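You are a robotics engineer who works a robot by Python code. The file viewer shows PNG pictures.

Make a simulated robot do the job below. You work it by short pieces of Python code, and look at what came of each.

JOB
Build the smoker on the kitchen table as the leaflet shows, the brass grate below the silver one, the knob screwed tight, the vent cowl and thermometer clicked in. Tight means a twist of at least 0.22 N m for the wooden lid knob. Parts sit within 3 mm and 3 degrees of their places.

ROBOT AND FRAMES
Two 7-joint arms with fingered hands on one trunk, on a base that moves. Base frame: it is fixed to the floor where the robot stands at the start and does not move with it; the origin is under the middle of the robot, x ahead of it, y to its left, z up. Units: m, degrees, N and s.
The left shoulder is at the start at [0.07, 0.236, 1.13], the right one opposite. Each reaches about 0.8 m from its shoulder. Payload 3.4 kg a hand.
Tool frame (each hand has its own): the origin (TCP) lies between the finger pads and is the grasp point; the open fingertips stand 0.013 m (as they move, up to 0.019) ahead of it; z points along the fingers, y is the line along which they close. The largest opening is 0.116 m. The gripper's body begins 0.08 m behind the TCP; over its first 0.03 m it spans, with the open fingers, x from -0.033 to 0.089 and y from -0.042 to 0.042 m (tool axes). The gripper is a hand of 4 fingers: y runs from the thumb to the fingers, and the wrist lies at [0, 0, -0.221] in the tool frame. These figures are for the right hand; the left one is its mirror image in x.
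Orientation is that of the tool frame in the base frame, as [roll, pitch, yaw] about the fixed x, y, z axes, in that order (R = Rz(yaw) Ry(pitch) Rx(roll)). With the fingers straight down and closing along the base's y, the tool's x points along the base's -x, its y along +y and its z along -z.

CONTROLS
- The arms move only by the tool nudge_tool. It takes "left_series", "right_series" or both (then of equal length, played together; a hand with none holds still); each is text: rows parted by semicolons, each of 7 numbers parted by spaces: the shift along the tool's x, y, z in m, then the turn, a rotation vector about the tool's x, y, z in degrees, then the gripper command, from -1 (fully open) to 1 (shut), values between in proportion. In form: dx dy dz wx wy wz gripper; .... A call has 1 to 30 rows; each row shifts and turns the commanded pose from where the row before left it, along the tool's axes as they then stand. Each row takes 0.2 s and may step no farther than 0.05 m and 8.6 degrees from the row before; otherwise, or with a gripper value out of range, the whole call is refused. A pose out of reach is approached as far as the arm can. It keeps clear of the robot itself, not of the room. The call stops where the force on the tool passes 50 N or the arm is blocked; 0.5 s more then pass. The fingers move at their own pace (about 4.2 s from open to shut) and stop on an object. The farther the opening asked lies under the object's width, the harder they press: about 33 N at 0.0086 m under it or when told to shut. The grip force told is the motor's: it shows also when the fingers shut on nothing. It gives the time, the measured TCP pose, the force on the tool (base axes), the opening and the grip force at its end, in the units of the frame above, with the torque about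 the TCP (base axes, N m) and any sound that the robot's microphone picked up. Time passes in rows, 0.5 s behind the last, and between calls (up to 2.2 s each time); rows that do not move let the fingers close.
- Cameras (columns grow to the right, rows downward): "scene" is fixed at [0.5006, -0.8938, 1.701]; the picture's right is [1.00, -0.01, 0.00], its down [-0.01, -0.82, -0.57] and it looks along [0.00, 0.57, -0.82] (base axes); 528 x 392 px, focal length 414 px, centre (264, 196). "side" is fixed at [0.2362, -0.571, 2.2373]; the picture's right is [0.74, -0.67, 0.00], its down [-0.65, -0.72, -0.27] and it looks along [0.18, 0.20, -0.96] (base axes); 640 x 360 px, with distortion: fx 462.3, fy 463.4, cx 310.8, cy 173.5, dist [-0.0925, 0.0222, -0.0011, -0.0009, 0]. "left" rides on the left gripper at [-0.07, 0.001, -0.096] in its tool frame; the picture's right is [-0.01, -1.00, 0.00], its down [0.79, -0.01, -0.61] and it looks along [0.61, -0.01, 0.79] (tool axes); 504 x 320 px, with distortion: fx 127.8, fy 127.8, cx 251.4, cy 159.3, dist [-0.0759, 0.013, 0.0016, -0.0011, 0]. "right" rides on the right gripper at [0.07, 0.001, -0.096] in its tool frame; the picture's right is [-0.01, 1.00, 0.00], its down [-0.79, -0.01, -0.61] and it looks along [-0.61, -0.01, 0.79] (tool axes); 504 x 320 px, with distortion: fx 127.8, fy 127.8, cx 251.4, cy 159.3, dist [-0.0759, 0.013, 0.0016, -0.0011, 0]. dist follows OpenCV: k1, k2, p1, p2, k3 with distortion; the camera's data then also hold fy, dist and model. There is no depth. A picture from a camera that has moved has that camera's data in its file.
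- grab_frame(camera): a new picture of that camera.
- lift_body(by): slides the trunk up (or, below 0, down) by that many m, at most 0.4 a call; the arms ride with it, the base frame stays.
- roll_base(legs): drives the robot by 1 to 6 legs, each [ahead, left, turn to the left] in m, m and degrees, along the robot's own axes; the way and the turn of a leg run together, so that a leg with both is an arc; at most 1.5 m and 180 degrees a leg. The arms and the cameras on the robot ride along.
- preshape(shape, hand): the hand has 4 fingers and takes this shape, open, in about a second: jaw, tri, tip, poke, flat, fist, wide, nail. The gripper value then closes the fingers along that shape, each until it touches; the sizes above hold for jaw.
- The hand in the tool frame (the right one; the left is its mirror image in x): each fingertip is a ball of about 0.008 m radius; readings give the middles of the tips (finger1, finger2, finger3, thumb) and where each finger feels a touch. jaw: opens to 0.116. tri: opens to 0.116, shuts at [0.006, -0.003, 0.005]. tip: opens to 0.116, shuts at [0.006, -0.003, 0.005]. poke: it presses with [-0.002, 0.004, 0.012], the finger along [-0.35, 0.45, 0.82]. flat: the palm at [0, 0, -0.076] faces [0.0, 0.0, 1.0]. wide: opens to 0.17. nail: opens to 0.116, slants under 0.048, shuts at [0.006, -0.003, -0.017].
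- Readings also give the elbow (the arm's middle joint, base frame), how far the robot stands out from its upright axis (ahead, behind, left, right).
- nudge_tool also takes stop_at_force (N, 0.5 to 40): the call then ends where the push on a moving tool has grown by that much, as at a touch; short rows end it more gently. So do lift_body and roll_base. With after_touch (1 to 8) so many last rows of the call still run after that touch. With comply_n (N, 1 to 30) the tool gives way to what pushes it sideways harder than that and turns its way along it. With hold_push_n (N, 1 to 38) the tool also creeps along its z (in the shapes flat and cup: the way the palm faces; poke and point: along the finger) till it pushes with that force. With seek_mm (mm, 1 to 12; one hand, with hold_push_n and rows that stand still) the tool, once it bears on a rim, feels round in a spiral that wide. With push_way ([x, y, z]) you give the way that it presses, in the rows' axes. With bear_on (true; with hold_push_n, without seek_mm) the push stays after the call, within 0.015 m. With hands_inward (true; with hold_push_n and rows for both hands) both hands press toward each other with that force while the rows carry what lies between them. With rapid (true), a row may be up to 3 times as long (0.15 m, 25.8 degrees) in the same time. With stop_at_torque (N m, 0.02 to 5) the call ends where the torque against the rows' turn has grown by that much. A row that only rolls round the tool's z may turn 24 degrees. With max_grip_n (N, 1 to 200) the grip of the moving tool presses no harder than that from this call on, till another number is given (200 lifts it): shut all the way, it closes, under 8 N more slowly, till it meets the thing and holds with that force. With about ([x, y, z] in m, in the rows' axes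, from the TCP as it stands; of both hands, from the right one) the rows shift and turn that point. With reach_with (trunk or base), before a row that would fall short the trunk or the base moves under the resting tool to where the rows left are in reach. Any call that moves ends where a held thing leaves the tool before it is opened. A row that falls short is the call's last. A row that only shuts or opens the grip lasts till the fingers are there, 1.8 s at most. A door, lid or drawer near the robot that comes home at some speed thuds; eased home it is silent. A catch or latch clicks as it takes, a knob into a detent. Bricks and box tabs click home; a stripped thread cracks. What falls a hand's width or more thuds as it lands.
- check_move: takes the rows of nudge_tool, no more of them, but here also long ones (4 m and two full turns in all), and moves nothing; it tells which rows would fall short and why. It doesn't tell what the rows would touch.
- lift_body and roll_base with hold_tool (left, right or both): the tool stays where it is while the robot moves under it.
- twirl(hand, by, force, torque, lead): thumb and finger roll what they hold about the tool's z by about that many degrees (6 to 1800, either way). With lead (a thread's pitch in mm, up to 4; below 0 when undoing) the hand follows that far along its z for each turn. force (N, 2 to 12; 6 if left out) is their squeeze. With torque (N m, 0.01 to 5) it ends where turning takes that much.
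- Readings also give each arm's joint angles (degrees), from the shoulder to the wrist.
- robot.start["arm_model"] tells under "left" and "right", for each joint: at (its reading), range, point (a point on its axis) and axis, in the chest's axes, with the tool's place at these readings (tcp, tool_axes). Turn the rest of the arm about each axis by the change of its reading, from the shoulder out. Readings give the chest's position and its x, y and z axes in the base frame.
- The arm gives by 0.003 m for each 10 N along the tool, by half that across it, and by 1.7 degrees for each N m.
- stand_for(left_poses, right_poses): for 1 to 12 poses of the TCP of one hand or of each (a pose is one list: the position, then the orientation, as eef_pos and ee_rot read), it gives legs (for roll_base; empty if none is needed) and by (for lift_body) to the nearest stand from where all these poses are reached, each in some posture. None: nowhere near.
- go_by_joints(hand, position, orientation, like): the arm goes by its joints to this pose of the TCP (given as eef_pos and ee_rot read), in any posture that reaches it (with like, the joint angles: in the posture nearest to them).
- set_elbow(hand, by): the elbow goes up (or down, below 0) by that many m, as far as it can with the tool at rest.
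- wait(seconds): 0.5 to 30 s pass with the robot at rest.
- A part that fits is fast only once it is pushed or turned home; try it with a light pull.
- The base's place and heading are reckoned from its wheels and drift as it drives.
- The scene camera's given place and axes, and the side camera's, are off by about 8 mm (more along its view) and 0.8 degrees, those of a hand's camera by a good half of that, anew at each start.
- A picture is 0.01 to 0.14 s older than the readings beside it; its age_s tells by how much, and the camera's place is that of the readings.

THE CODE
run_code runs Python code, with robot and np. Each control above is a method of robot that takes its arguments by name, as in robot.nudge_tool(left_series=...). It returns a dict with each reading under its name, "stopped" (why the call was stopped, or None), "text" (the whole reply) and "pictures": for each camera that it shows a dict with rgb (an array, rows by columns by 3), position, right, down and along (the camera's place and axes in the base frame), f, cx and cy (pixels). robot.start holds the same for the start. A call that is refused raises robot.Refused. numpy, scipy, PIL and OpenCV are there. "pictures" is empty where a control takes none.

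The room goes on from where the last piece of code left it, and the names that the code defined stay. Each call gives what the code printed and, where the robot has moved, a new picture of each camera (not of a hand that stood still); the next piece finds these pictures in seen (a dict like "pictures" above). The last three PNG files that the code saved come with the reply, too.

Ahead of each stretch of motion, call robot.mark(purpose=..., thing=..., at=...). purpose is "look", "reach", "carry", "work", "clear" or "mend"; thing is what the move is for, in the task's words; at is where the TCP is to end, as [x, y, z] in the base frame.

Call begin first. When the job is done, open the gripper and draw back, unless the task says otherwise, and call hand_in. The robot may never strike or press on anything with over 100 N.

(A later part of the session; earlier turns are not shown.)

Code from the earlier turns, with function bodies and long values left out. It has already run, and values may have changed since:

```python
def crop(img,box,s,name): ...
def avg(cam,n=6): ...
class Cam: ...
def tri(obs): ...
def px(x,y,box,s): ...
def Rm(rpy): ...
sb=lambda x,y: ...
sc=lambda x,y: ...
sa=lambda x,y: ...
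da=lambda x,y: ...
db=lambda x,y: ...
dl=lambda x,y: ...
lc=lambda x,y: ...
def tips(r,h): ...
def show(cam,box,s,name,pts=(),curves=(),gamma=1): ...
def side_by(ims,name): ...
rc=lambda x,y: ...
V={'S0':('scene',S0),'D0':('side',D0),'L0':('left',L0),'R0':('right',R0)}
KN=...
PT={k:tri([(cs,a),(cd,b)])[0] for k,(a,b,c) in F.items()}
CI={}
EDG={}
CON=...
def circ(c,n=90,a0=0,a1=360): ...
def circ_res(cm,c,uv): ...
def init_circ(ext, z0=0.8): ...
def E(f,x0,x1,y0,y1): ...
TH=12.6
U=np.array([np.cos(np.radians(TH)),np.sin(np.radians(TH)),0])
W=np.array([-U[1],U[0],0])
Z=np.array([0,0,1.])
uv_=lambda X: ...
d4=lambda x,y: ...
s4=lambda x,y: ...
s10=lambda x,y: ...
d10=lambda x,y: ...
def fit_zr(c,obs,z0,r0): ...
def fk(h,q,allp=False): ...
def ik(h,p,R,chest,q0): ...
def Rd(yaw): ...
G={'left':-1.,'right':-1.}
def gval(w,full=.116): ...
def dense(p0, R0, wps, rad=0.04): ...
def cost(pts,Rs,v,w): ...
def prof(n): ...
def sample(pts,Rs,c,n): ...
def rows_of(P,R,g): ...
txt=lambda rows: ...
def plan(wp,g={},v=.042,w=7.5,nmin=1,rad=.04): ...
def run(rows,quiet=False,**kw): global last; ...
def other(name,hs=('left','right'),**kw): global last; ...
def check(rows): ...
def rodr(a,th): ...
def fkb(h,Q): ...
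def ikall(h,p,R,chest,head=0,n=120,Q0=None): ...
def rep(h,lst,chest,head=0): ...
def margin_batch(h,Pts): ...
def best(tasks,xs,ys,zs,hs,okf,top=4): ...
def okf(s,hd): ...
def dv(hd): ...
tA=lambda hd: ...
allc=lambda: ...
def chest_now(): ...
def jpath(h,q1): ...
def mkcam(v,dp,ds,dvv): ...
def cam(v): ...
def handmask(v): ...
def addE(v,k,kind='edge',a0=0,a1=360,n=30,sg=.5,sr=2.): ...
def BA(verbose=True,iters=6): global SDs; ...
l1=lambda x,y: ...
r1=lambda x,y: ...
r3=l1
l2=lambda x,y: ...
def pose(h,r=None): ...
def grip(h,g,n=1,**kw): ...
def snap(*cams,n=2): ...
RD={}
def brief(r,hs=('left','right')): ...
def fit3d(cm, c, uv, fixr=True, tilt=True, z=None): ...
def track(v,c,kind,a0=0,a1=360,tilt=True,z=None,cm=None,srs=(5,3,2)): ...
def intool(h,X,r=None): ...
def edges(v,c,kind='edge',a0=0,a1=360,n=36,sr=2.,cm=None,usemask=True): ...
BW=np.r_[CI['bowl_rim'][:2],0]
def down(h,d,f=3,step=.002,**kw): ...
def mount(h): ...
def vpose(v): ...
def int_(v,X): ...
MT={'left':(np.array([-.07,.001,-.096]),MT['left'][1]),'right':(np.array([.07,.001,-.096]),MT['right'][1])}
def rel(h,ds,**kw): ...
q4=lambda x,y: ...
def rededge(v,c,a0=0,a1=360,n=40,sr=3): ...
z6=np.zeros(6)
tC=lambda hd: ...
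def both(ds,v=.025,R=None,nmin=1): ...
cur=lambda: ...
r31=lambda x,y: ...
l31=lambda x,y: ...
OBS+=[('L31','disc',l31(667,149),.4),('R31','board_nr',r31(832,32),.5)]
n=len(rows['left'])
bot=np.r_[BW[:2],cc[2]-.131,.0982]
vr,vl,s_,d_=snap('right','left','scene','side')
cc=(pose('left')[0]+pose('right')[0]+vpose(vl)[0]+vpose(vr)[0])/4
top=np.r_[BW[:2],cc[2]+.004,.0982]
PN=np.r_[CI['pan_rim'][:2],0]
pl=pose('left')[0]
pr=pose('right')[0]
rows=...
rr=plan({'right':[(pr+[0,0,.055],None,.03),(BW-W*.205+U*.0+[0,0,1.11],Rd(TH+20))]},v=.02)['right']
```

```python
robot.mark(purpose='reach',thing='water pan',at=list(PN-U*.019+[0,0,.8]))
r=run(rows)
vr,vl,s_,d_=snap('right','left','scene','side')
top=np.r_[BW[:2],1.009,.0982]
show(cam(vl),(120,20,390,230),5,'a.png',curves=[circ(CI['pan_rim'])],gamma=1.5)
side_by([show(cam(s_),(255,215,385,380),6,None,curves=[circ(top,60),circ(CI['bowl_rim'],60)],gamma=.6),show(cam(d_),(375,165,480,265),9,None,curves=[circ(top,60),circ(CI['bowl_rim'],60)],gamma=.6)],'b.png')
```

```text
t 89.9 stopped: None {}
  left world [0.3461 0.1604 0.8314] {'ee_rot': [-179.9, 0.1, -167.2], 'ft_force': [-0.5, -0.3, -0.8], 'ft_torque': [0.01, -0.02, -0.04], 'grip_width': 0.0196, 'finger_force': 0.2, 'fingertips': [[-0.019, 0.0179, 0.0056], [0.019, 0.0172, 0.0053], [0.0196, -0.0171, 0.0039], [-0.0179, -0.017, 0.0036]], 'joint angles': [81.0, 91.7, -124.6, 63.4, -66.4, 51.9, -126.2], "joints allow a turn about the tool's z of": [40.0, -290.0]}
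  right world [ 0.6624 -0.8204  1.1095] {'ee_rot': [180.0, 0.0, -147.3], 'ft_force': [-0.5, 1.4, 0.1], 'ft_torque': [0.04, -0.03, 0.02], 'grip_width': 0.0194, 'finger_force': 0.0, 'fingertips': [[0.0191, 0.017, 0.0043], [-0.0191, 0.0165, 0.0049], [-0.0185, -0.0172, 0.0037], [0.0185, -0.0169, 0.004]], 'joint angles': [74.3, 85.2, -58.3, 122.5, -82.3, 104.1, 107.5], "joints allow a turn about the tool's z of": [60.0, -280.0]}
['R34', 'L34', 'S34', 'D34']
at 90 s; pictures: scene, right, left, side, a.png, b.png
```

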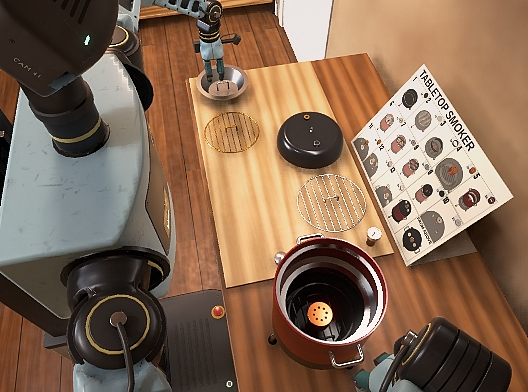

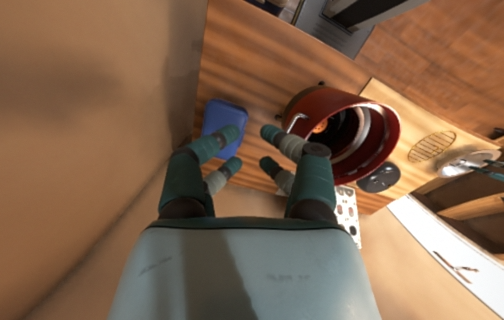

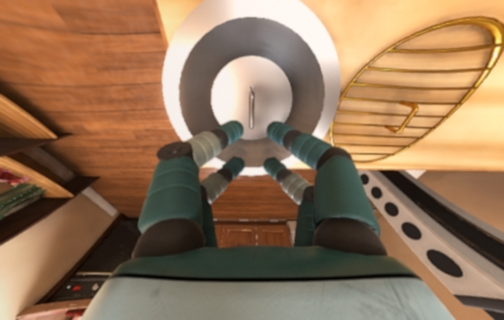

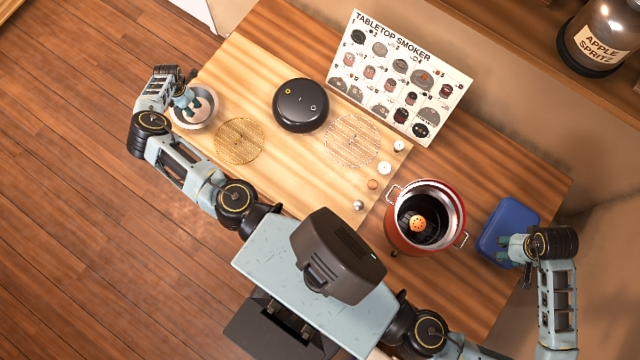

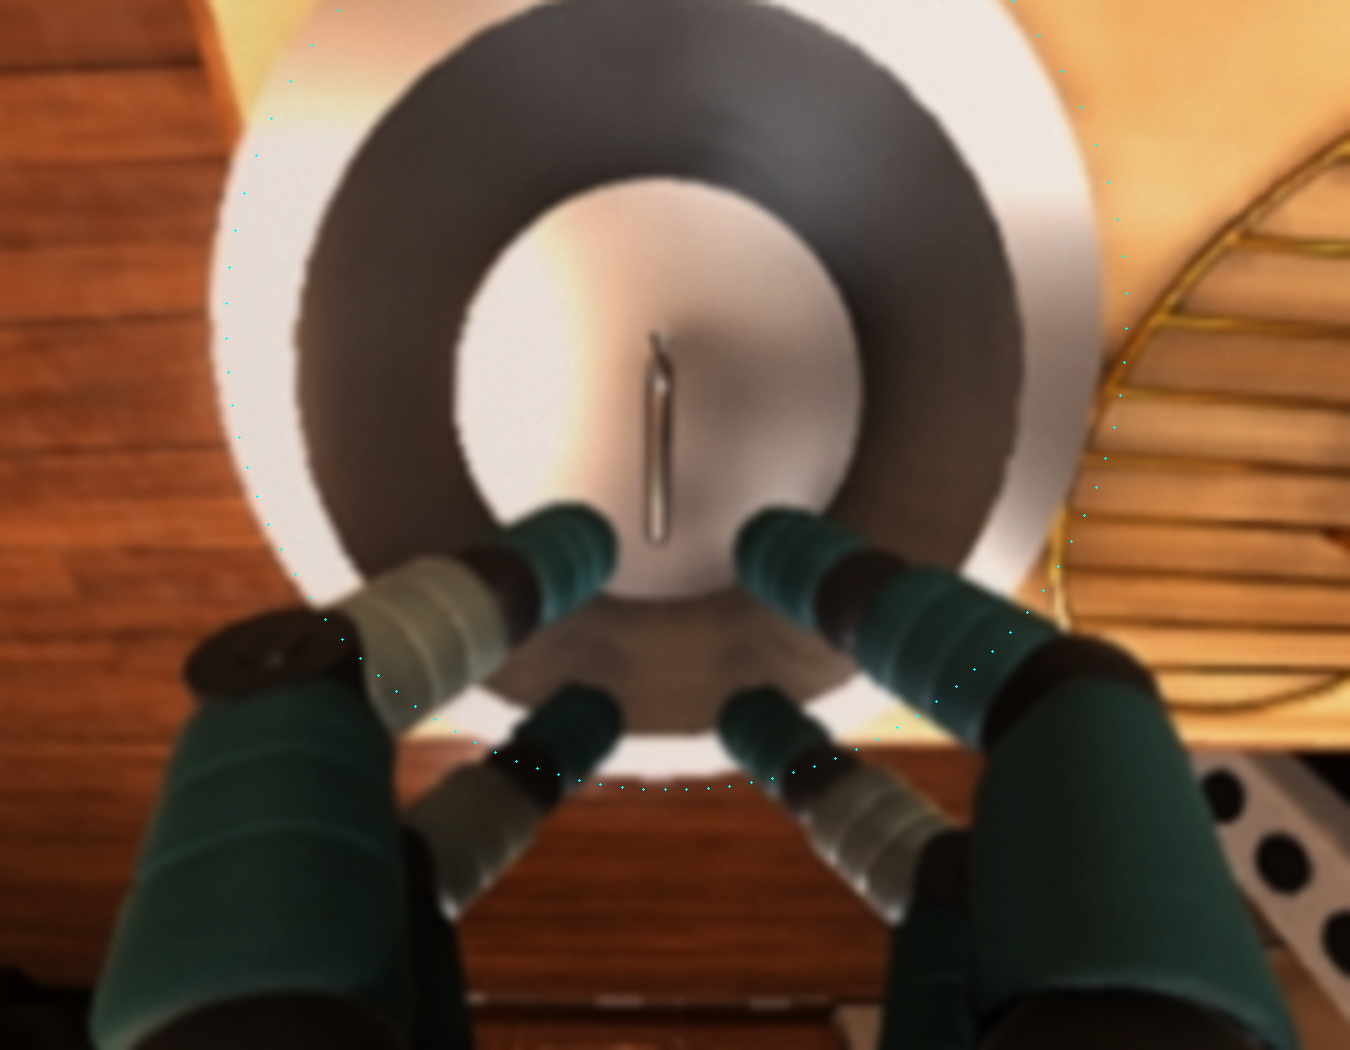

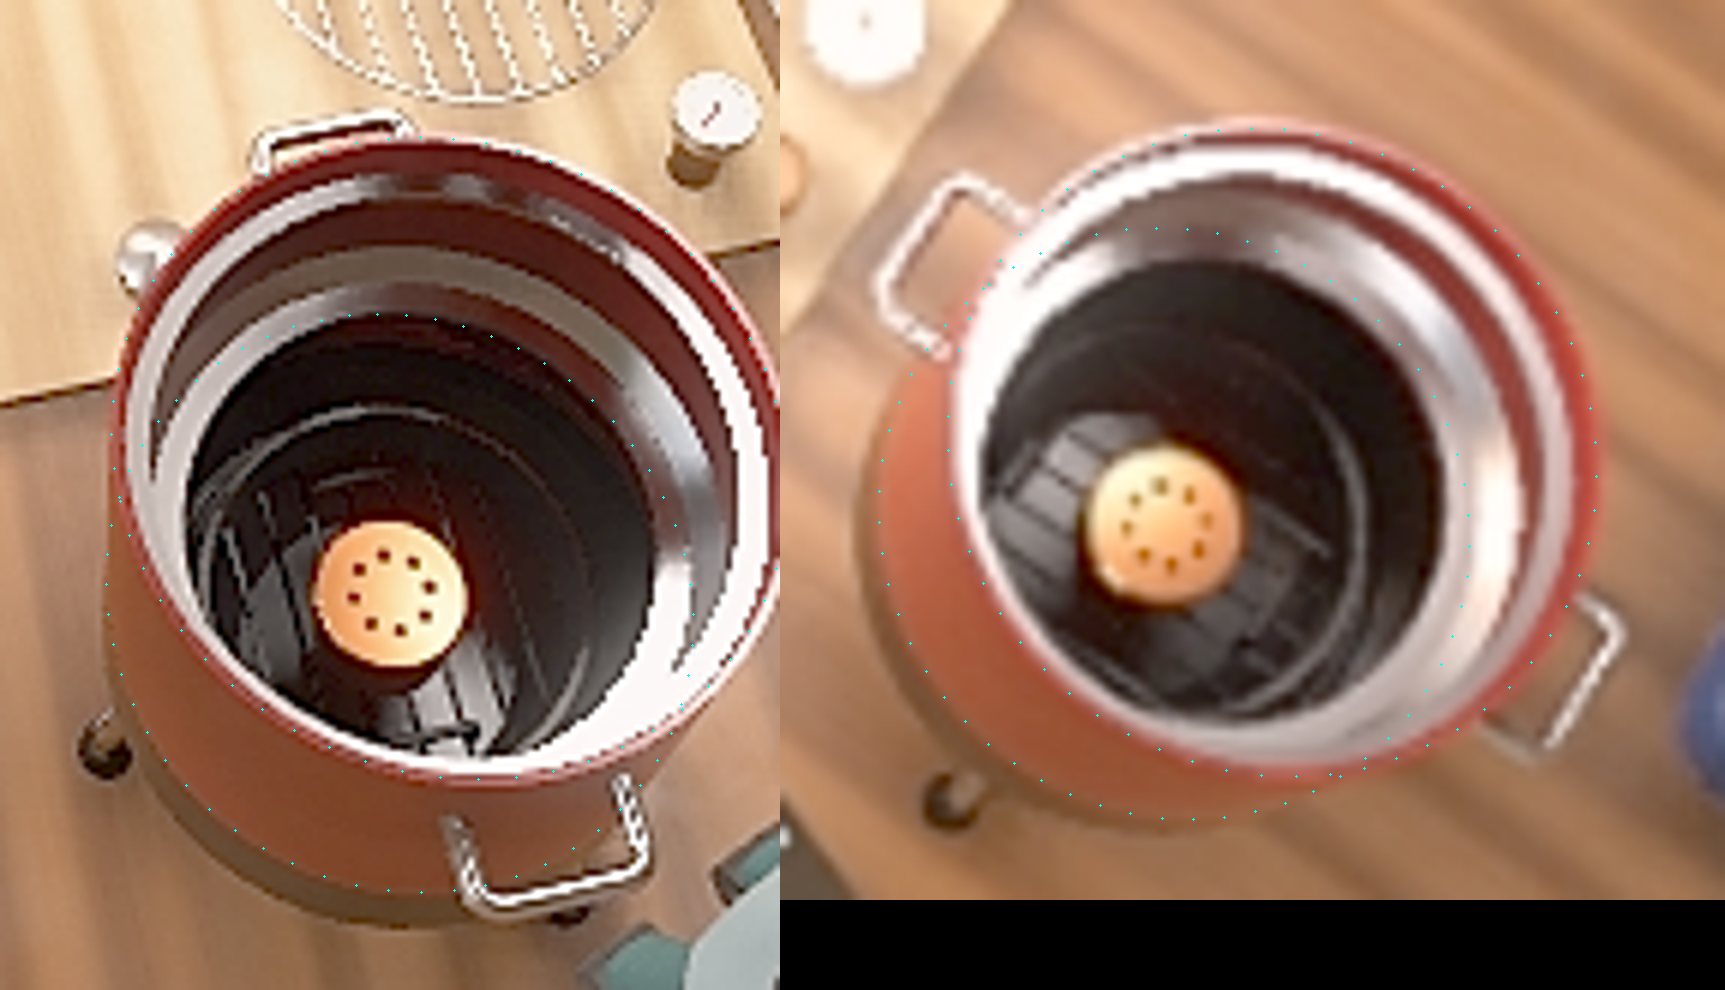

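```python
def kn_tips(v,uvs,f,sg=.7):
    h=V[v][0]; c=Cam(V[v][1]); R=c.M.T@MT[h][1].T; p=c.pos-R@MT[h][0]; T=np.array(RD[v][h+'_fingertips']); T[:,0]=np.sign(T[:,0])*.019; T[:,2]=T[:,2].mean()
    for t,uv in zip(T,uvs): KN.append((v,p+R@t,f(*uv),sg))
q5=lambda x,y:px(x,y,(120,20),5)
KN[:]=[k for k in KN if k[0] not in('L0','R0')]
kn_tips('L34',[(573,547),(585,720),(757,722),(780,552)],q5)
kn_tips('R24',[(761,532),(739,653),(466,655),(437,535)],q4)
kn_tips('R29',[(435,360),(425,517),(278,520),(263,364)],lambda x,y:px(x,y,(180,60),5))
kn_tips('L29',[(1081,349),(1093,523),(1251,524),(1272,350)],lambda x,y:px(x-800,y,(180,60),5))
kn_tips('R14',[(955,562),(843,710),(460,714),(372,567)],q5,1.2)
kn_tips('L0',[px(262,205,(150,110),10),px(385,548,(150,110),10),px(195,558,(300,110),10),px(335,210,(300,110),10)],lambda *a:np.array(a),1.)
kn_tips('R0',[px(298,180,(290,115),10),px(195,485,(290,115),10),px(325,487,(160,115),10),px(210,188,(160,115),10)],lambda *a:np.array(a),1.)
o=track('L34',CI['pan_rim'],'edge',srs=(5,3,2),tilt=False); print(o)
EDG['L34','pan_rim']=(edges('L34',np.r_[o[0],.085],n=30),.5)
CI['pan_in']=np.r_[o[0],.069]; CI['pan_floor']=np.r_[o[0][:2],.7635,.05]
addE('L34','pan_in','out+',sr=3); addE('L34','pan_floor','out-',sr=4); addE('L34','gbrass','gold',sr=4); addE('L33','gsilver','grey'); addE('L33','gbrass','gold')
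addE('L0','pan_floor','out-',sr=2,n=16); addE('D0','pan_floor','out-',sr=2,n=16)
CON.append(lambda P,C:[*((C['pan_rim']-C['pan_in'])[:3]/.0001),*((C['pan_rim']-C['pan_floor'])[:2]/.0001)])
PT['hp1']=np.array([.383,.169,.796]);PT['hp2']=np.array([.347,.161,.796])
OBS+=[('L34','hp1',q5(659,384),.5),('L34','hp2',q5(657,536),.5),('S0','hp1',sb(261,340),.4),('S0','hp2',sb(193,348),.4),('R1','hp1',r1(1437,439),.6),('R1','hp2',r1(1502,384),.6)]
PT['hb1']=np.array([.417,-.018,.783]);PT['hb2']=np.array([.385,-.025,.783]);PT['hs1']=np.array([.70,-.274,.783]);PT['hs2']=np.array([.665,-.282,.783])
r28=lambda x,y:px(x,y,(0,40),7)
OBS+=[('R3','hb1',r3(1246,563),.5),('R3','hb2',r3(1296,479),.5),('S0','hb1',sb(309,607),.5),('S0','hb2',sb(247,616),.5),('R1','hb1',r1(1171,425),.6),('R1','hb2',r1(1198,377),.6),('L31','hb1',l31(139,493),.6),('L31','hb2',l31(161,529),.6),
('L31','hs1',l31(372,59),.5),('L31','hs2',l31(406,159),.5),('R28','hs1',r28(752,586),.5),('R28','hs2',r28(671,475),.5),('S0','hs1',sb(914,1030),.5),('S0','hs2',sb(838,1042),.5)]
BA(iters=5)
for k in ['pan_rim','pan_in','pan_floor','bowl_rim','gbrass','gsilver']: print(k,CI[k])
for k,c in [('hp','pan_rim'),('hb','gbrass'),('hs','gsilver')]: print(k,uv_(PT[k+'1'])-uv_(CI[c])*[1,1,0],uv_(PT[k+'2'])-uv_(CI[c])*[1,1,0])
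print(int_('L34',PT['hp1']),int_('L34',PT['hp2']),int_('L34',CI['pan_rim']),vpose('L34')[0],pose('left')[0])
```

```text
(array([0.3656, 0.1684, 0.7978]), array([ 0., -0.]), np.float64(0.17674485689764263))
('dp', 'scene') [ 0.0069 -0.     -0.0021  0.0075  0.0082  0.0046] [0.0014 0.0012 0.0011 0.0012 0.0014 0.0013]
('dp', 'side') [-0.0011 -0.0001  0.0042  0.0022  0.0007 -0.0068] [0.0025 0.0027 0.0012 0.002  0.0018 0.0013]
('dp', 'left') [-0.002   0.0035  0.0061  0.0081  0.0037  0.0029] [0.0002 0.0003 0.0005 0.0013 0.0009 0.0009]
('dp', 'right') [ 0.0019  0.0045 -0.0073  0.0023  0.0045  0.0002] [0.0003 0.0003 0.0004 0.0012 0.001  0.0009]
('ds', 0) [-0. -0. -0.] [0. 0. 0.]
('ds', 1) [-0.0012  0.0012  0.0006] [0.0006 0.0007 0.0012]
('ds', 2) [0.0008 0.0004 0.0003] [0.0008 0.0008 0.0014]
dv {'L0': [-0.4, -0.1, -0.6, 0.5, 0.5, -0.9], 'L1': [-0.6, -0.5, 0.0, -1.0, 1.0, 0.7], 'L2': [0.1, -0.2, 0.7, -0.9, -0.3, 0.8], 'L28': [-0.2, 0.4, -0.4, 0.4, 0.4, -0.2], 'L29': [0.0, 0.0, 0.0, 0.0, 0.0, 0.0], 'L31': [0.5, 0.2, -0.2, 0.3, -0.9, -0.5], 'L33': [0.3, 0.5, 0.3, 1.2, -0.0, 0.2], 'L34': [0.0, -0.7, 0.6, -0.6, -0.4, 0.0], 'R0': [-0.6, 0.1, 0.5, 0.4, -0.1, 0.8], 'R1': [-0.0, 0.1, 0.3, -0.2, -1.5, -0.1], 'R14': [0.0, 0.0, 0.0, 0.0, 0.0, 0.0], 'R17': [-0.4, -0.6, 0.1, -0.7, 0.3, 1.0], 'R2': [-0.6, 0.6, 0.4, 1.8, 0.9, 0.6], 'R21': [0.1, -0.8, 0.1, -0.5, -0.1, -0.2], 'R22': [0.3, 0.4, -0.1, 0.3, -0.1, 0.1], 'R24': [0.0, 0.0, 0.0, 0.0, 0.0, 0.0], 'R26': [0.3, -0.3, -0.1, -0.1, -0.1, -0.1], 'R27': [0.3, 0.5, -0.5, 0.1, -0.2, 0.1], 'R28': [0.5, -0.5, -0.6, -0.4, -0.3, -1.1], 'R29': [0.0, 0.0, 0.0, 0.0, 0.0, 0.0], 'R3': [0.3, 0.8, -0.6, -0.9, 0.4, -1.3], 'R31': [-0.8, 0.0, 0.1, 0.3, 1.2, 0.3]}
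 bad ('R31', ('c', 'bowl_rim'), 3) 0.69
 bad ('R14', None, 38) 1.8
 bad ('R14', None, 39) 1.77
 bad ('R3', ('c', 'gbrass'), 85) 0.81
 bad ('S0', ('p', 'hp1'), 183) 0.75
 bad ('R24', None, 218) 0.93
pan_rim [0.3652 0.166  0.7988 0.0852]
pan_in [0.3652 0.1659 0.7988 0.0702]
pan_floor [0.3652 0.166  0.7635 0.0491]
bowl_rim [ 0.6189 -0.6206  0.8754  0.0986]
gbrass [ 0.402  -0.0212  0.7613  0.0826]
gsilver [ 0.684  -0.2786  0.7616  0.0913]
hp [0.0154 0.0001 0.7943] [-0.0162  0.0004  0.7946]
hb [0.0167 0.0017 0.7812] [-0.0144  0.0051  0.7789]
hs [0.0177 0.0006 0.7811] [-0.02    0.0011  0.7816]
[-0.038   0.0033  0.0378] [-0.0064  0.0036  0.0374] [-0.0227  0.0032  0.0333] [0.3437 0.1579 0.832 ] [0.3447 0.1589 0.8314]
at 90 s; pictures: none, as the robot has not moved
```

```python
p,R=pose('left'); r=run(plan({'left':[(p+R@[-.0035,.003,.0343],Rd(TH))]},{'left':gval(.014)},v=.013))
vl,=snap('left'); o=track(vl,CI['pan_in'],'out+',srs=(4,2),tilt=False); t=int_(vl,o[0]); print(o,t)
show(cam(vl),(120,20,390,230),4,'a.png',curves=[circ(np.r_[o[0],.0702])],pts=[PT['hp1'],PT['hp2']],gamma=1.2)
```

```text
t 91.5 stopped: None {}
  left world [0.3463 0.1609 0.7978] {'ee_rot': [-179.8, 0.1, -167.2], 'ft_force': [0.0, -0.6, 0.0], 'ft_torque': [0.02, -0.01, 0.0], 'grip_width': 0.0132, 'finger_force': 0.1, 'fingertips': [[-0.0188, 0.0152, 0.0053], [0.0198, 0.0138, 0.0049], [0.0189, -0.0142, 0.0058], [-0.018, -0.0146, 0.0047]], 'joint angles': [73.1, 83.5, -128.5, 55.2, -51.9, 46.1, -133.2], "joints allow a turn about the tool's z of": [40.0, -300.0]}
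['L35']
(array([0.365 , 0.1662, 0.7986]), array([-0.,  0.]), np.float64(0.1211029215774928)) [-0.02    0.0006 -0.001 ]
at 92 s; pictures: scene, left, side, a.png
```

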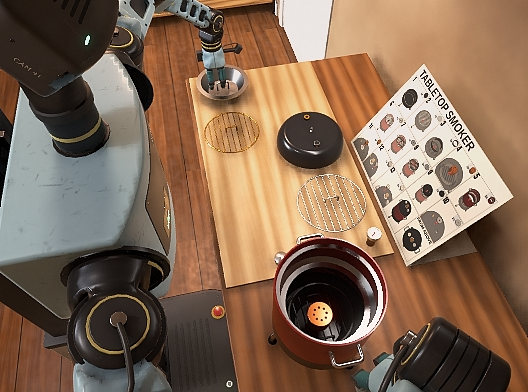

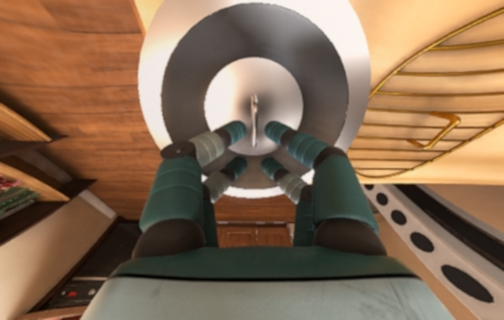

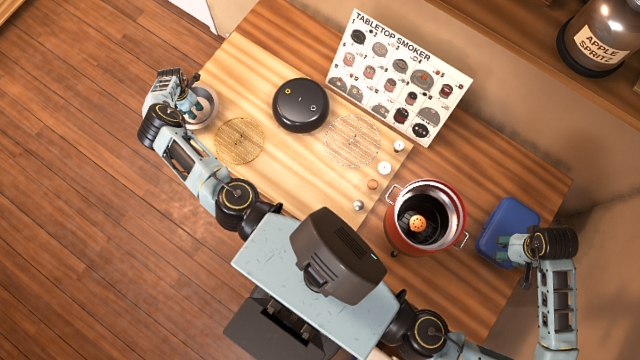

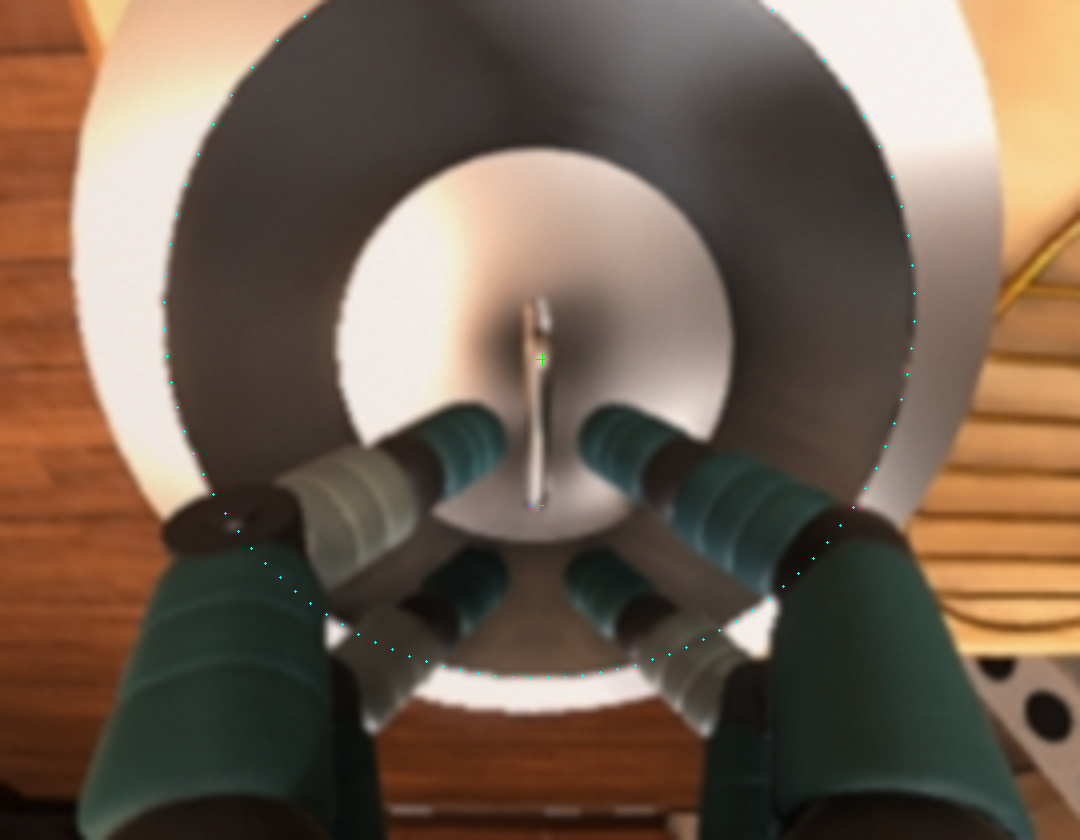

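```python
r=run({'left':[np.r_[-.0008,.0008,0,0,0,0,G['left']],np.r_[z6,1],np.r_[z6,1]]},max_grip_n=24)
assert r.get('left_touch') and r['left_touch'][0] and r['left_touch'][3]
robot.mark(purpose='carry',thing='water pan',at=list(BW-U*.019+[0,0,.926]))
p,R=pose('left'); r=run(plan({'left':[(p+[0,0,.025],None)]},v=.01))
vl,=snap('left'); o=track(vl,CI['pan_in']+[0,0,.025,0],'out+',srs=(6,4,2)); t=int_(vl,o[0]); print(o,t)
show(cam(vl),(120,20,390,230),4,'a.png',curves=[circ(np.r_[o[0],.0702])],gamma=1.2)
```

```text
t 93.4 stopped: None {}
  left world [0.3482 0.1625 0.8002] {'ee_rot': [-179.9, 0.4, -167.3], 'ft_force': [-0.2, -0.5, 7.2], 'mean force': [0.17, 0.24, 6.82], 'ft_torque': [0.01, -0.1, -0.01], 'grip_width': 0.0, 'finger_force': 23.2, 'fingertips': [[-0.0189, 0.0029, 0.0019], [0.0183, 0.0048, 0.0047], [0.0192, -0.0053, 0.0045], [-0.0178, -0.003, 0.0017]], 'joint angles': [73.2, 83.6, -128.2, 55.0, -51.8, 46.2, -133.5], "joints allow a turn about the tool's z of": [40.0, -300.0]}
Traceback (most recent call last):
  File "code51", line 3, in <module>
    assert r.get('left_touch') and r['left_touch'][0] and r['left_touch'][3]
           ^^^^^^^^^^^^^^^^^^^^^^^^^^^^^^^^^^^^^^^^^^^^^^^^^^^^^^^^^^^^^^^^^
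AssertionError
at 93 s; pictures: scene, left, side
```

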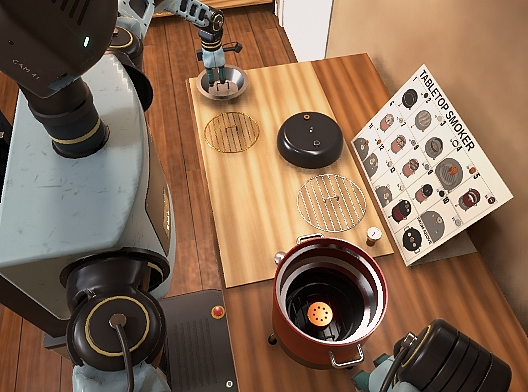

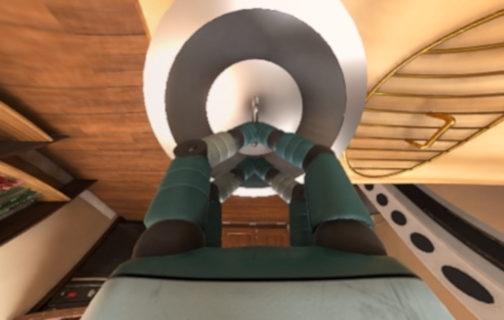

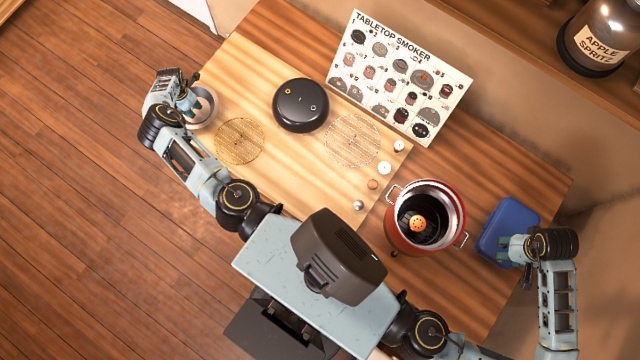

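```python
vl,s_=snap('left','scene'); o=track(vl,CI['pan_in'],'out+',srs=(4,2)); print(o,int_(vl,o[0]),track(vl,CI['pan_floor'],'out-',srs=(3,2)))
def hcurve(c,hw,z0,z1): 
    c=np.r_[c[:2],0]; return np.r_[np.linspace(c-U*hw+Z*z0,c-U*hw+Z*z1,6),np.linspace(c-U*hw+Z*z1,c+U*hw+Z*z1,6),np.linspace(c+U*hw+Z*z1,c+U*hw+Z*z0,6)]
hc=hcurve(CI['pan_in'],.0175,.7635,.7945)
def around(v,X,w,s,**kw):
    u=cam(v).proj(X).round().astype(int); return show(cam(v),(u[0]-w,u[1]-w,u[0]+w,u[1]+w),s,None,**kw)
X=np.r_[CI['pan_in'][:2],.78]
side_by([around(vv,X,20,11,curves=[hc]) for vv in ['S0','R0','R1','L30']],'a.png')
side_by([around(vv,X+[0,0,.01],48,6,curves=[hc]) for vv in ['L34','L35',vl]],'b.png')
```

```text
['L36', 'S36']
(array([0.3659, 0.166 , 0.7987]), array([-0.2681, -0.5583]), np.float64(0.10735843577042159)) [-0.0187 -0.0003  0.0019] (array([0.3658, 0.1668, 0.7632]), array([-1.0411, -0.1851]), np.float64(0.052940858262177926))
at 93 s; pictures: a.png, b.png
```

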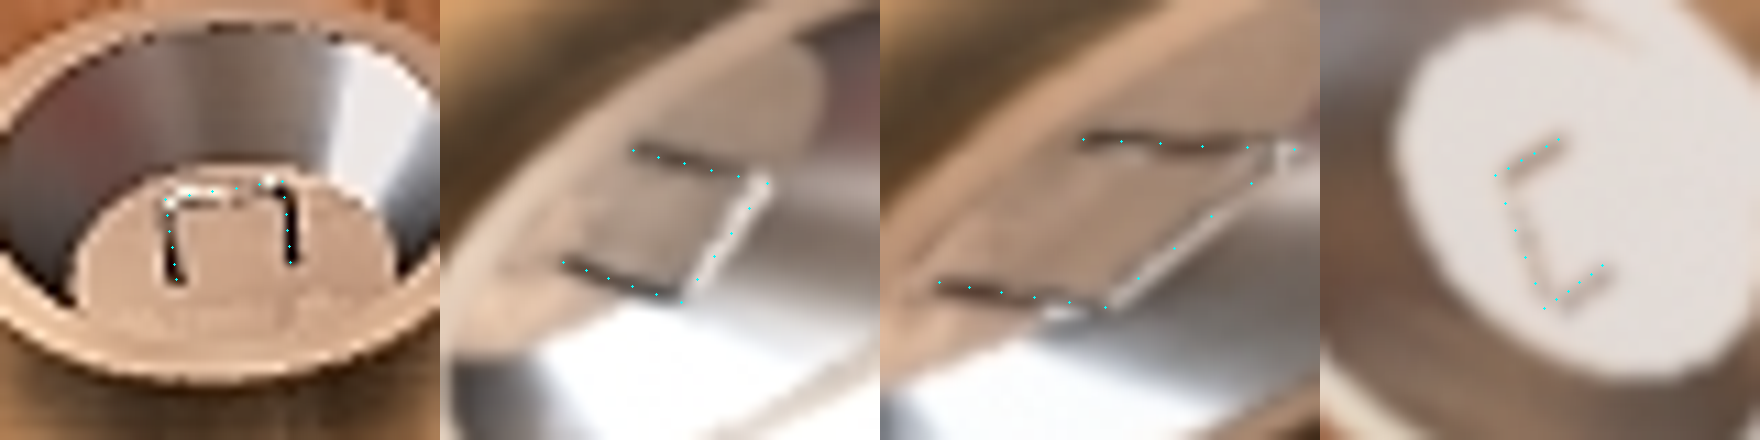

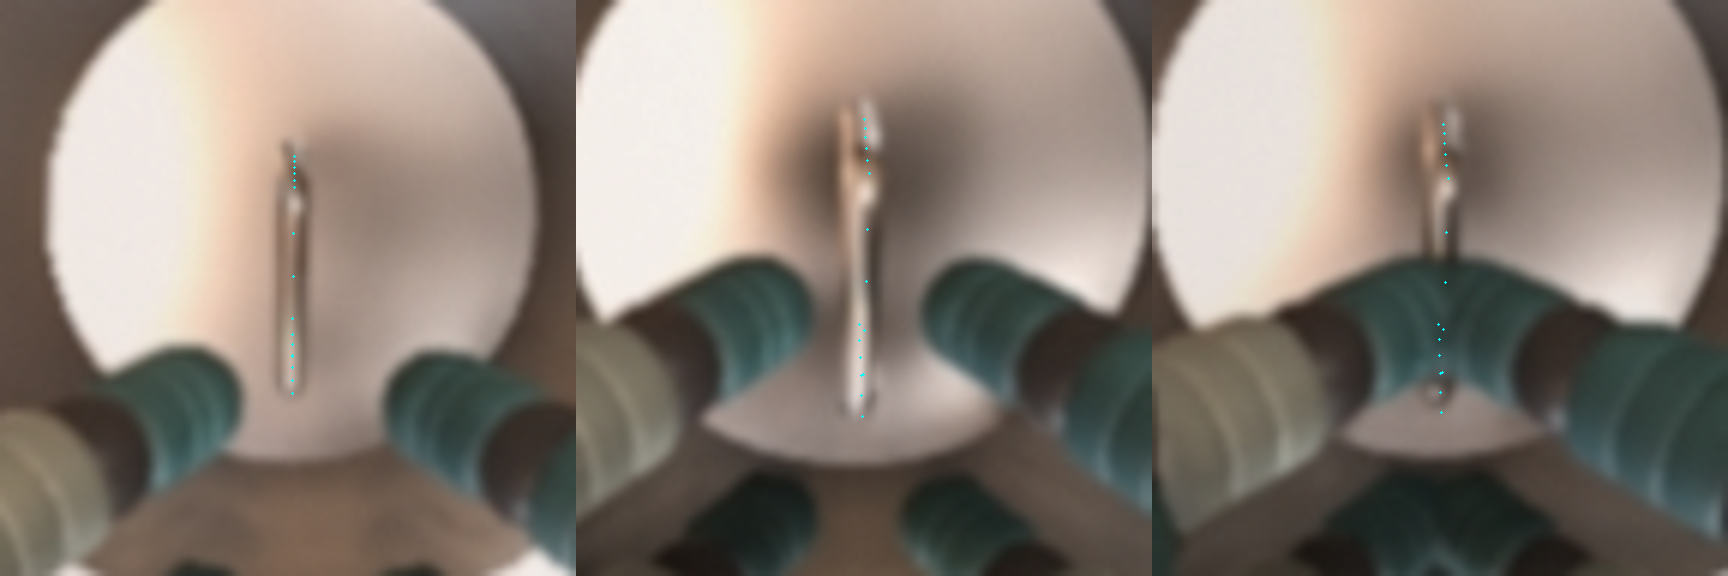

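```python
robot.mark(purpose='mend',thing='water pan',at=[0.3655,0.166,0.791])
r=grip('left',gval(.014),1,quiet=True)
p,R=pose('left'); print(p)
r=run(plan({'left':[(p+R@[-.0188,0,.0068],None)]},v=.01))
vl,=snap('left'); o=track(vl,CI['pan_in'],'out+',srs=(4,2),tilt=False); o2=track(vl,CI['pan_floor'],'out-',srs=(3,2),tilt=False); print(int_(vl,o[0]),int_(vl,o2[0]))
p,R=vpose(vl)
show(cam(vl),(170,50,340,200),6,'a.png',curves=[hcurve(o2[0],.0183,o2[0][2],o2[0][2]+.0295)],pts=[p+R@[s*.019,0,.0045] for s in(-1,1)],gamma=1.)
```

```text
[0.3485 0.1635 0.8015]
t 97.8 stopped: None {}
  left world [0.3645 0.1671 0.7912] {'ee_rot': [-179.9, -0.2, -167.3], 'ft_force': [0.3, -0.1, 0.5], 'ft_torque': [0.0, 0.01, -0.01], 'grip_width': 0.0148, 'finger_force': 0.1, 'fingertips': [[-0.0194, 0.0153, 0.005], [0.0195, 0.0149, 0.0051], [0.0193, -0.0156, 0.005], [-0.0173, -0.0157, 0.0046]], 'joint angles': [69.2, 77.7, -127.6, 48.4, -46.4, 47.1, -135.3], "joints allow a turn about the tool's z of": [40.0, -310.0]}
['L37']
[-0.0003 -0.001  -0.008 ] [-0.0005 -0.0005  0.0275]
at 98 s; pictures: scene, left, side, a.png
```

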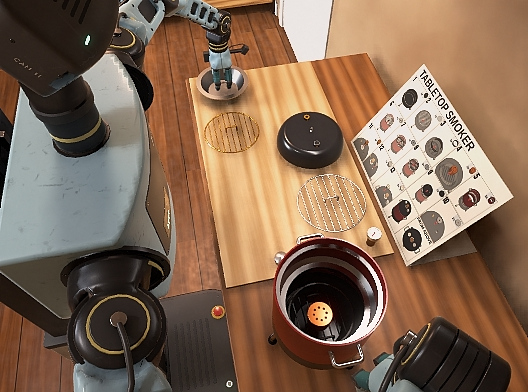

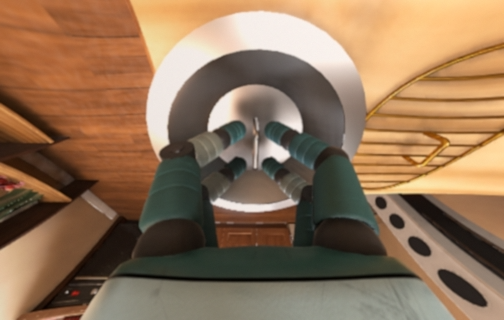

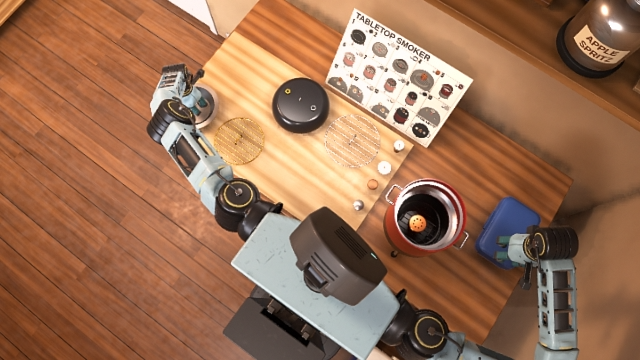

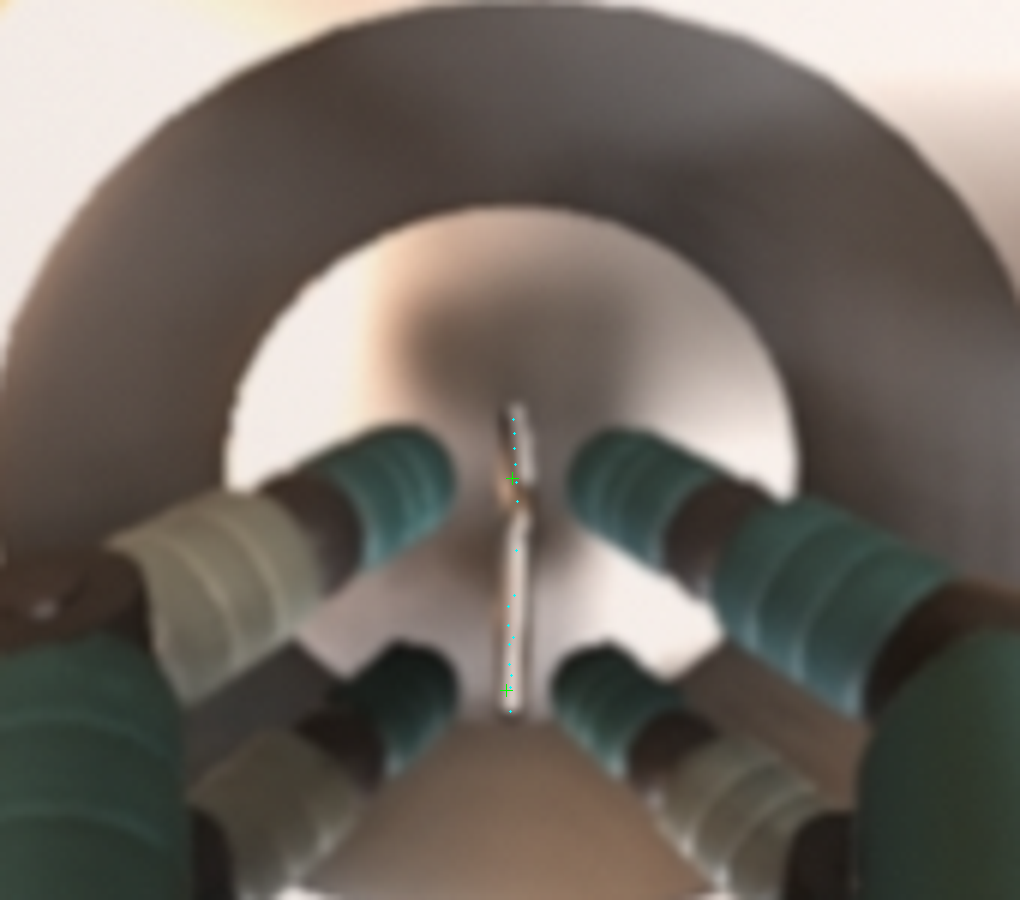

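```python
r=grip('left',1.,2,max_grip_n=16)
if r.get('left_touch') and all(r['left_touch']):
    robot.mark(purpose='carry',thing='water pan',at=list(BW+[0,0,.918]))
    p,R=pose('left'); r=run(plan({'left':[(p+[0,0,.025],None)]},v=.01)); dz=.025
else: dz=0
vl,=snap('left'); o=track(vl,CI['pan_in']+[0,0,dz,0],'out+',srs=(6,4,2)); t=int_(vl,o[0]); print(o,t)
show(cam(vl),(120,20,390,230),4,'a.png',curves=[circ(np.r_[o[0],.0702])],gamma=1.2)
```

```text
t 99.3 stopped: None {}
  left world [0.3644 0.1673 0.791 ] {'ee_rot': [180.0, -0.2, -167.3], 'ft_force': [0.3, -0.7, -0.1], 'mean force': [0.24, -0.45, 0.05], 'ft_torque': [0.01, -0.03, -0.01], 'grip_width': 0.0012, 'finger_force': 15.9, 'fingertips': [[-0.0193, 0.0073, 0.0043], [0.0194, 0.0086, 0.0037], [0.02, -0.0063, 0.0048], [-0.0189, -0.007, 0.0039]], 'touch': [[-0.0163, 0.0026, 0.0042], [0.0182, 0.0031, 0.0053], [0.0174, -0.0014, 0.0045], [-0.0174, -0.0021, 0.004]], 'joint angles': [69.2, 77.8, -127.6, 48.4, -46.5, 47.1, -135.2], "joints allow a turn about the tool's z of": [40.0, -310.0]}
t 100.9 stopped: None {}
  left world [0.3657 0.1692 0.8165] {'ee_rot': [180.0, -0.2, -167.3], 'ft_force': [0.2, 0.2, -1.2], 'ft_torque': [0.03, 0.01, 0.02], 'grip_width': 0.0012, 'finger_force': 15.7, 'fingertips': [[-0.0193, 0.0073, 0.0043], [0.0194, 0.0086, 0.0037], [0.02, -0.0063, 0.0048], [-0.0189, -0.007, 0.0039]], 'touch': [[-0.0169, 0.0026, 0.0041], [0.0185, 0.0026, 0.0038], [0.0185, -0.0018, 0.0047], [-0.017, -0.0026, 0.0045]], 'joint angles': [76.5, 83.1, -126.7, 54.3, -56.5, 50.2, -130.2], "joints allow a turn about the tool's z of": [40.0, -300.0]}
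['L38']
(array([0.3647, 0.1675, 0.8239]), array([-0.5747,  0.1749]), np.float64(0.05306124684006236)) [ 0.0002  0.0003 -0.0087]
at 101 s; pictures: scene, left, side, a.png
```

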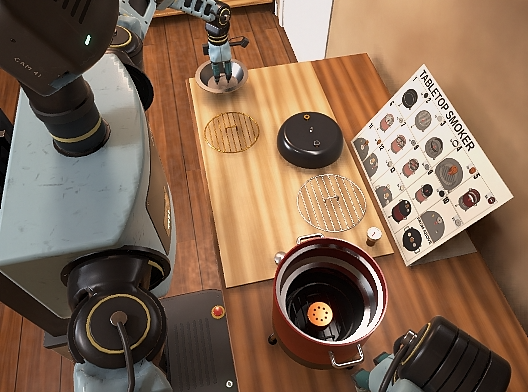

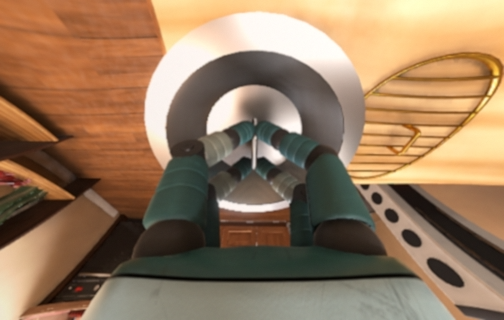

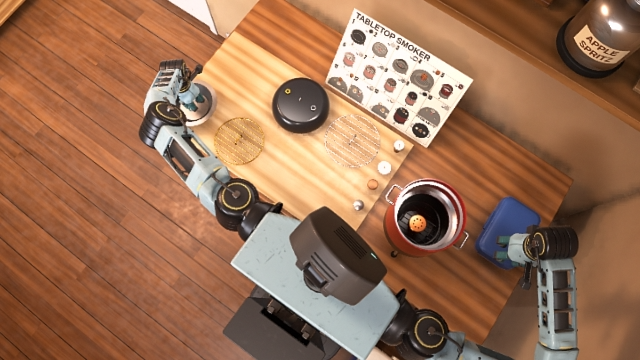

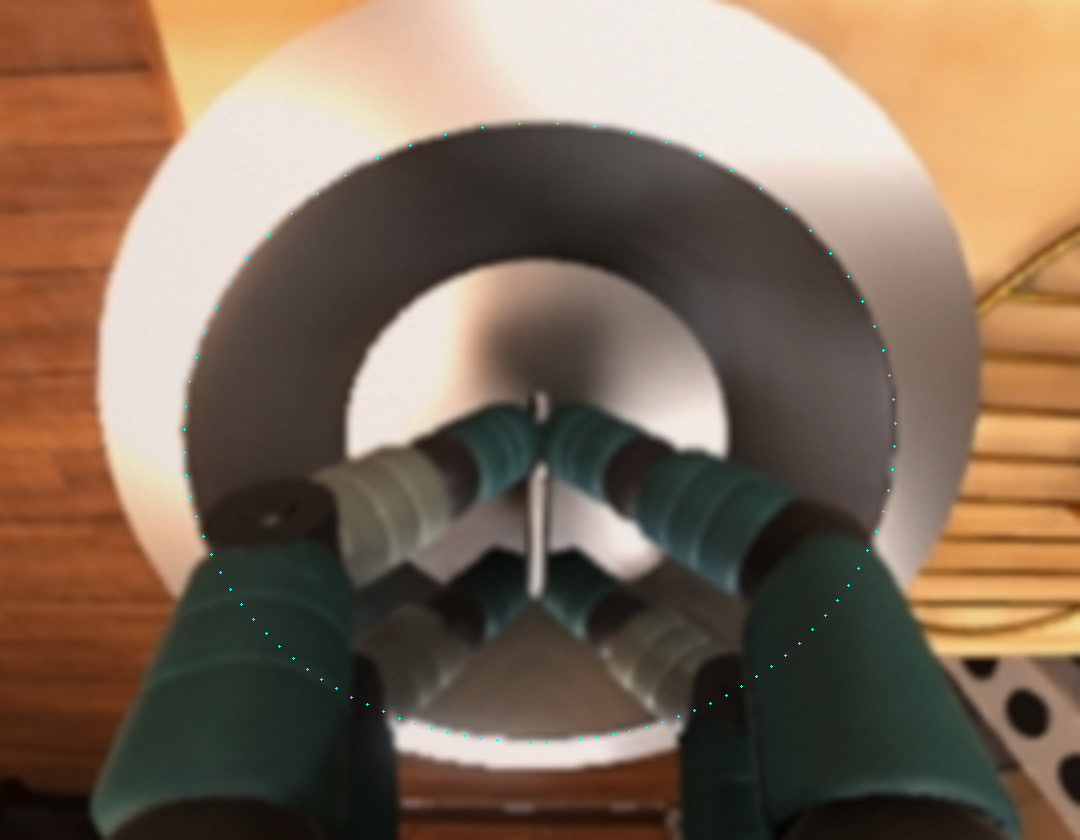

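```python
BW=np.r_[CI['bowl_rim'][:2],0]
p,R=pose('left')
rows=plan({'left':[(p+[0,0,.04]-W*.02,None,.04),(BW+W*.26+[0,0,1.066],None,.08),(BW+[0,0,1.066],Rd(TH),.025),(BW+[0,0,1.01],None)]},v=.036); check(rows)
```

```text
29 rows: every row is in reach
left fingertips at the last pose, as now bent (base frame): [[0.634, -0.612, 1.006], [0.596, -0.62, 1.006], [0.6, -0.634, 1.006], [0.637, -0.626, 1.006]]
at 101 s; pictures: scene, side
```

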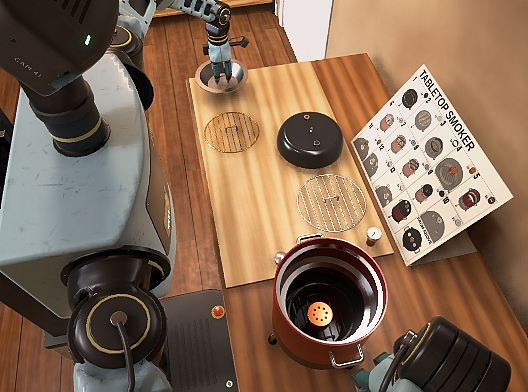

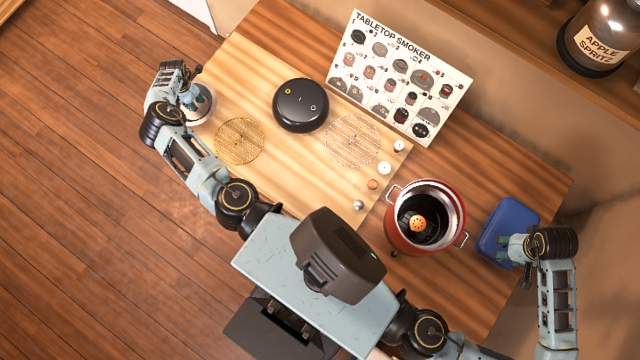

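```python
r=run(rows)
vl,vr,s_,d_=snap('left','right','scene','side'); p,R=vpose(vl)
top=np.r_[BW[:2],1.009,.0982]
o=track(vl,np.r_[p+[0,0,.0087],.0702],'out+',srs=(4,2)); print(o,int_(vl,o[0]))
show(cam(vl),(90,0,420,230),4,'a.png',curves=[circ(np.r_[o[0],.0852]),circ(top)],gamma=.9)
```

```text
t 108.2 stopped: None {}
  left world [ 0.6174 -0.622   1.0084] {'ee_rot': [-179.9, 0.3, -167.4], 'ft_force': [-0.4, -0.3, -0.6], 'ft_torque': [-0.02, 0.01, 0.02], 'grip_width': 0.0017, 'finger_force': 15.6, 'fingertips': [[-0.0193, 0.0073, 0.0043], [0.0194, 0.0086, 0.0037], [0.02, -0.0063, 0.0048], [-0.017, -0.0082, 0.0039]], 'touch': [[-0.017, 0.0016, 0.0041], [0.0181, 0.0029, 0.0034], [0.018, -0.0019, 0.0039], [-0.0162, -0.0036, 0.0044]], 'joint angles': [92.6, -10.0, -95.7, 80.2, -86.9, 84.3, 0.3], "joints allow a turn about the tool's z of": [170.0, -170.0]}
['L39', 'R39', 'S39', 'D39']
(array([ 0.6159, -0.6235,  1.0191]), array([-0.3936, -0.8093]), np.float64(0.05805041837050884)) [ 0.0001 -0.0003 -0.0093]
at 108 s; pictures: scene, left, side, a.png
```

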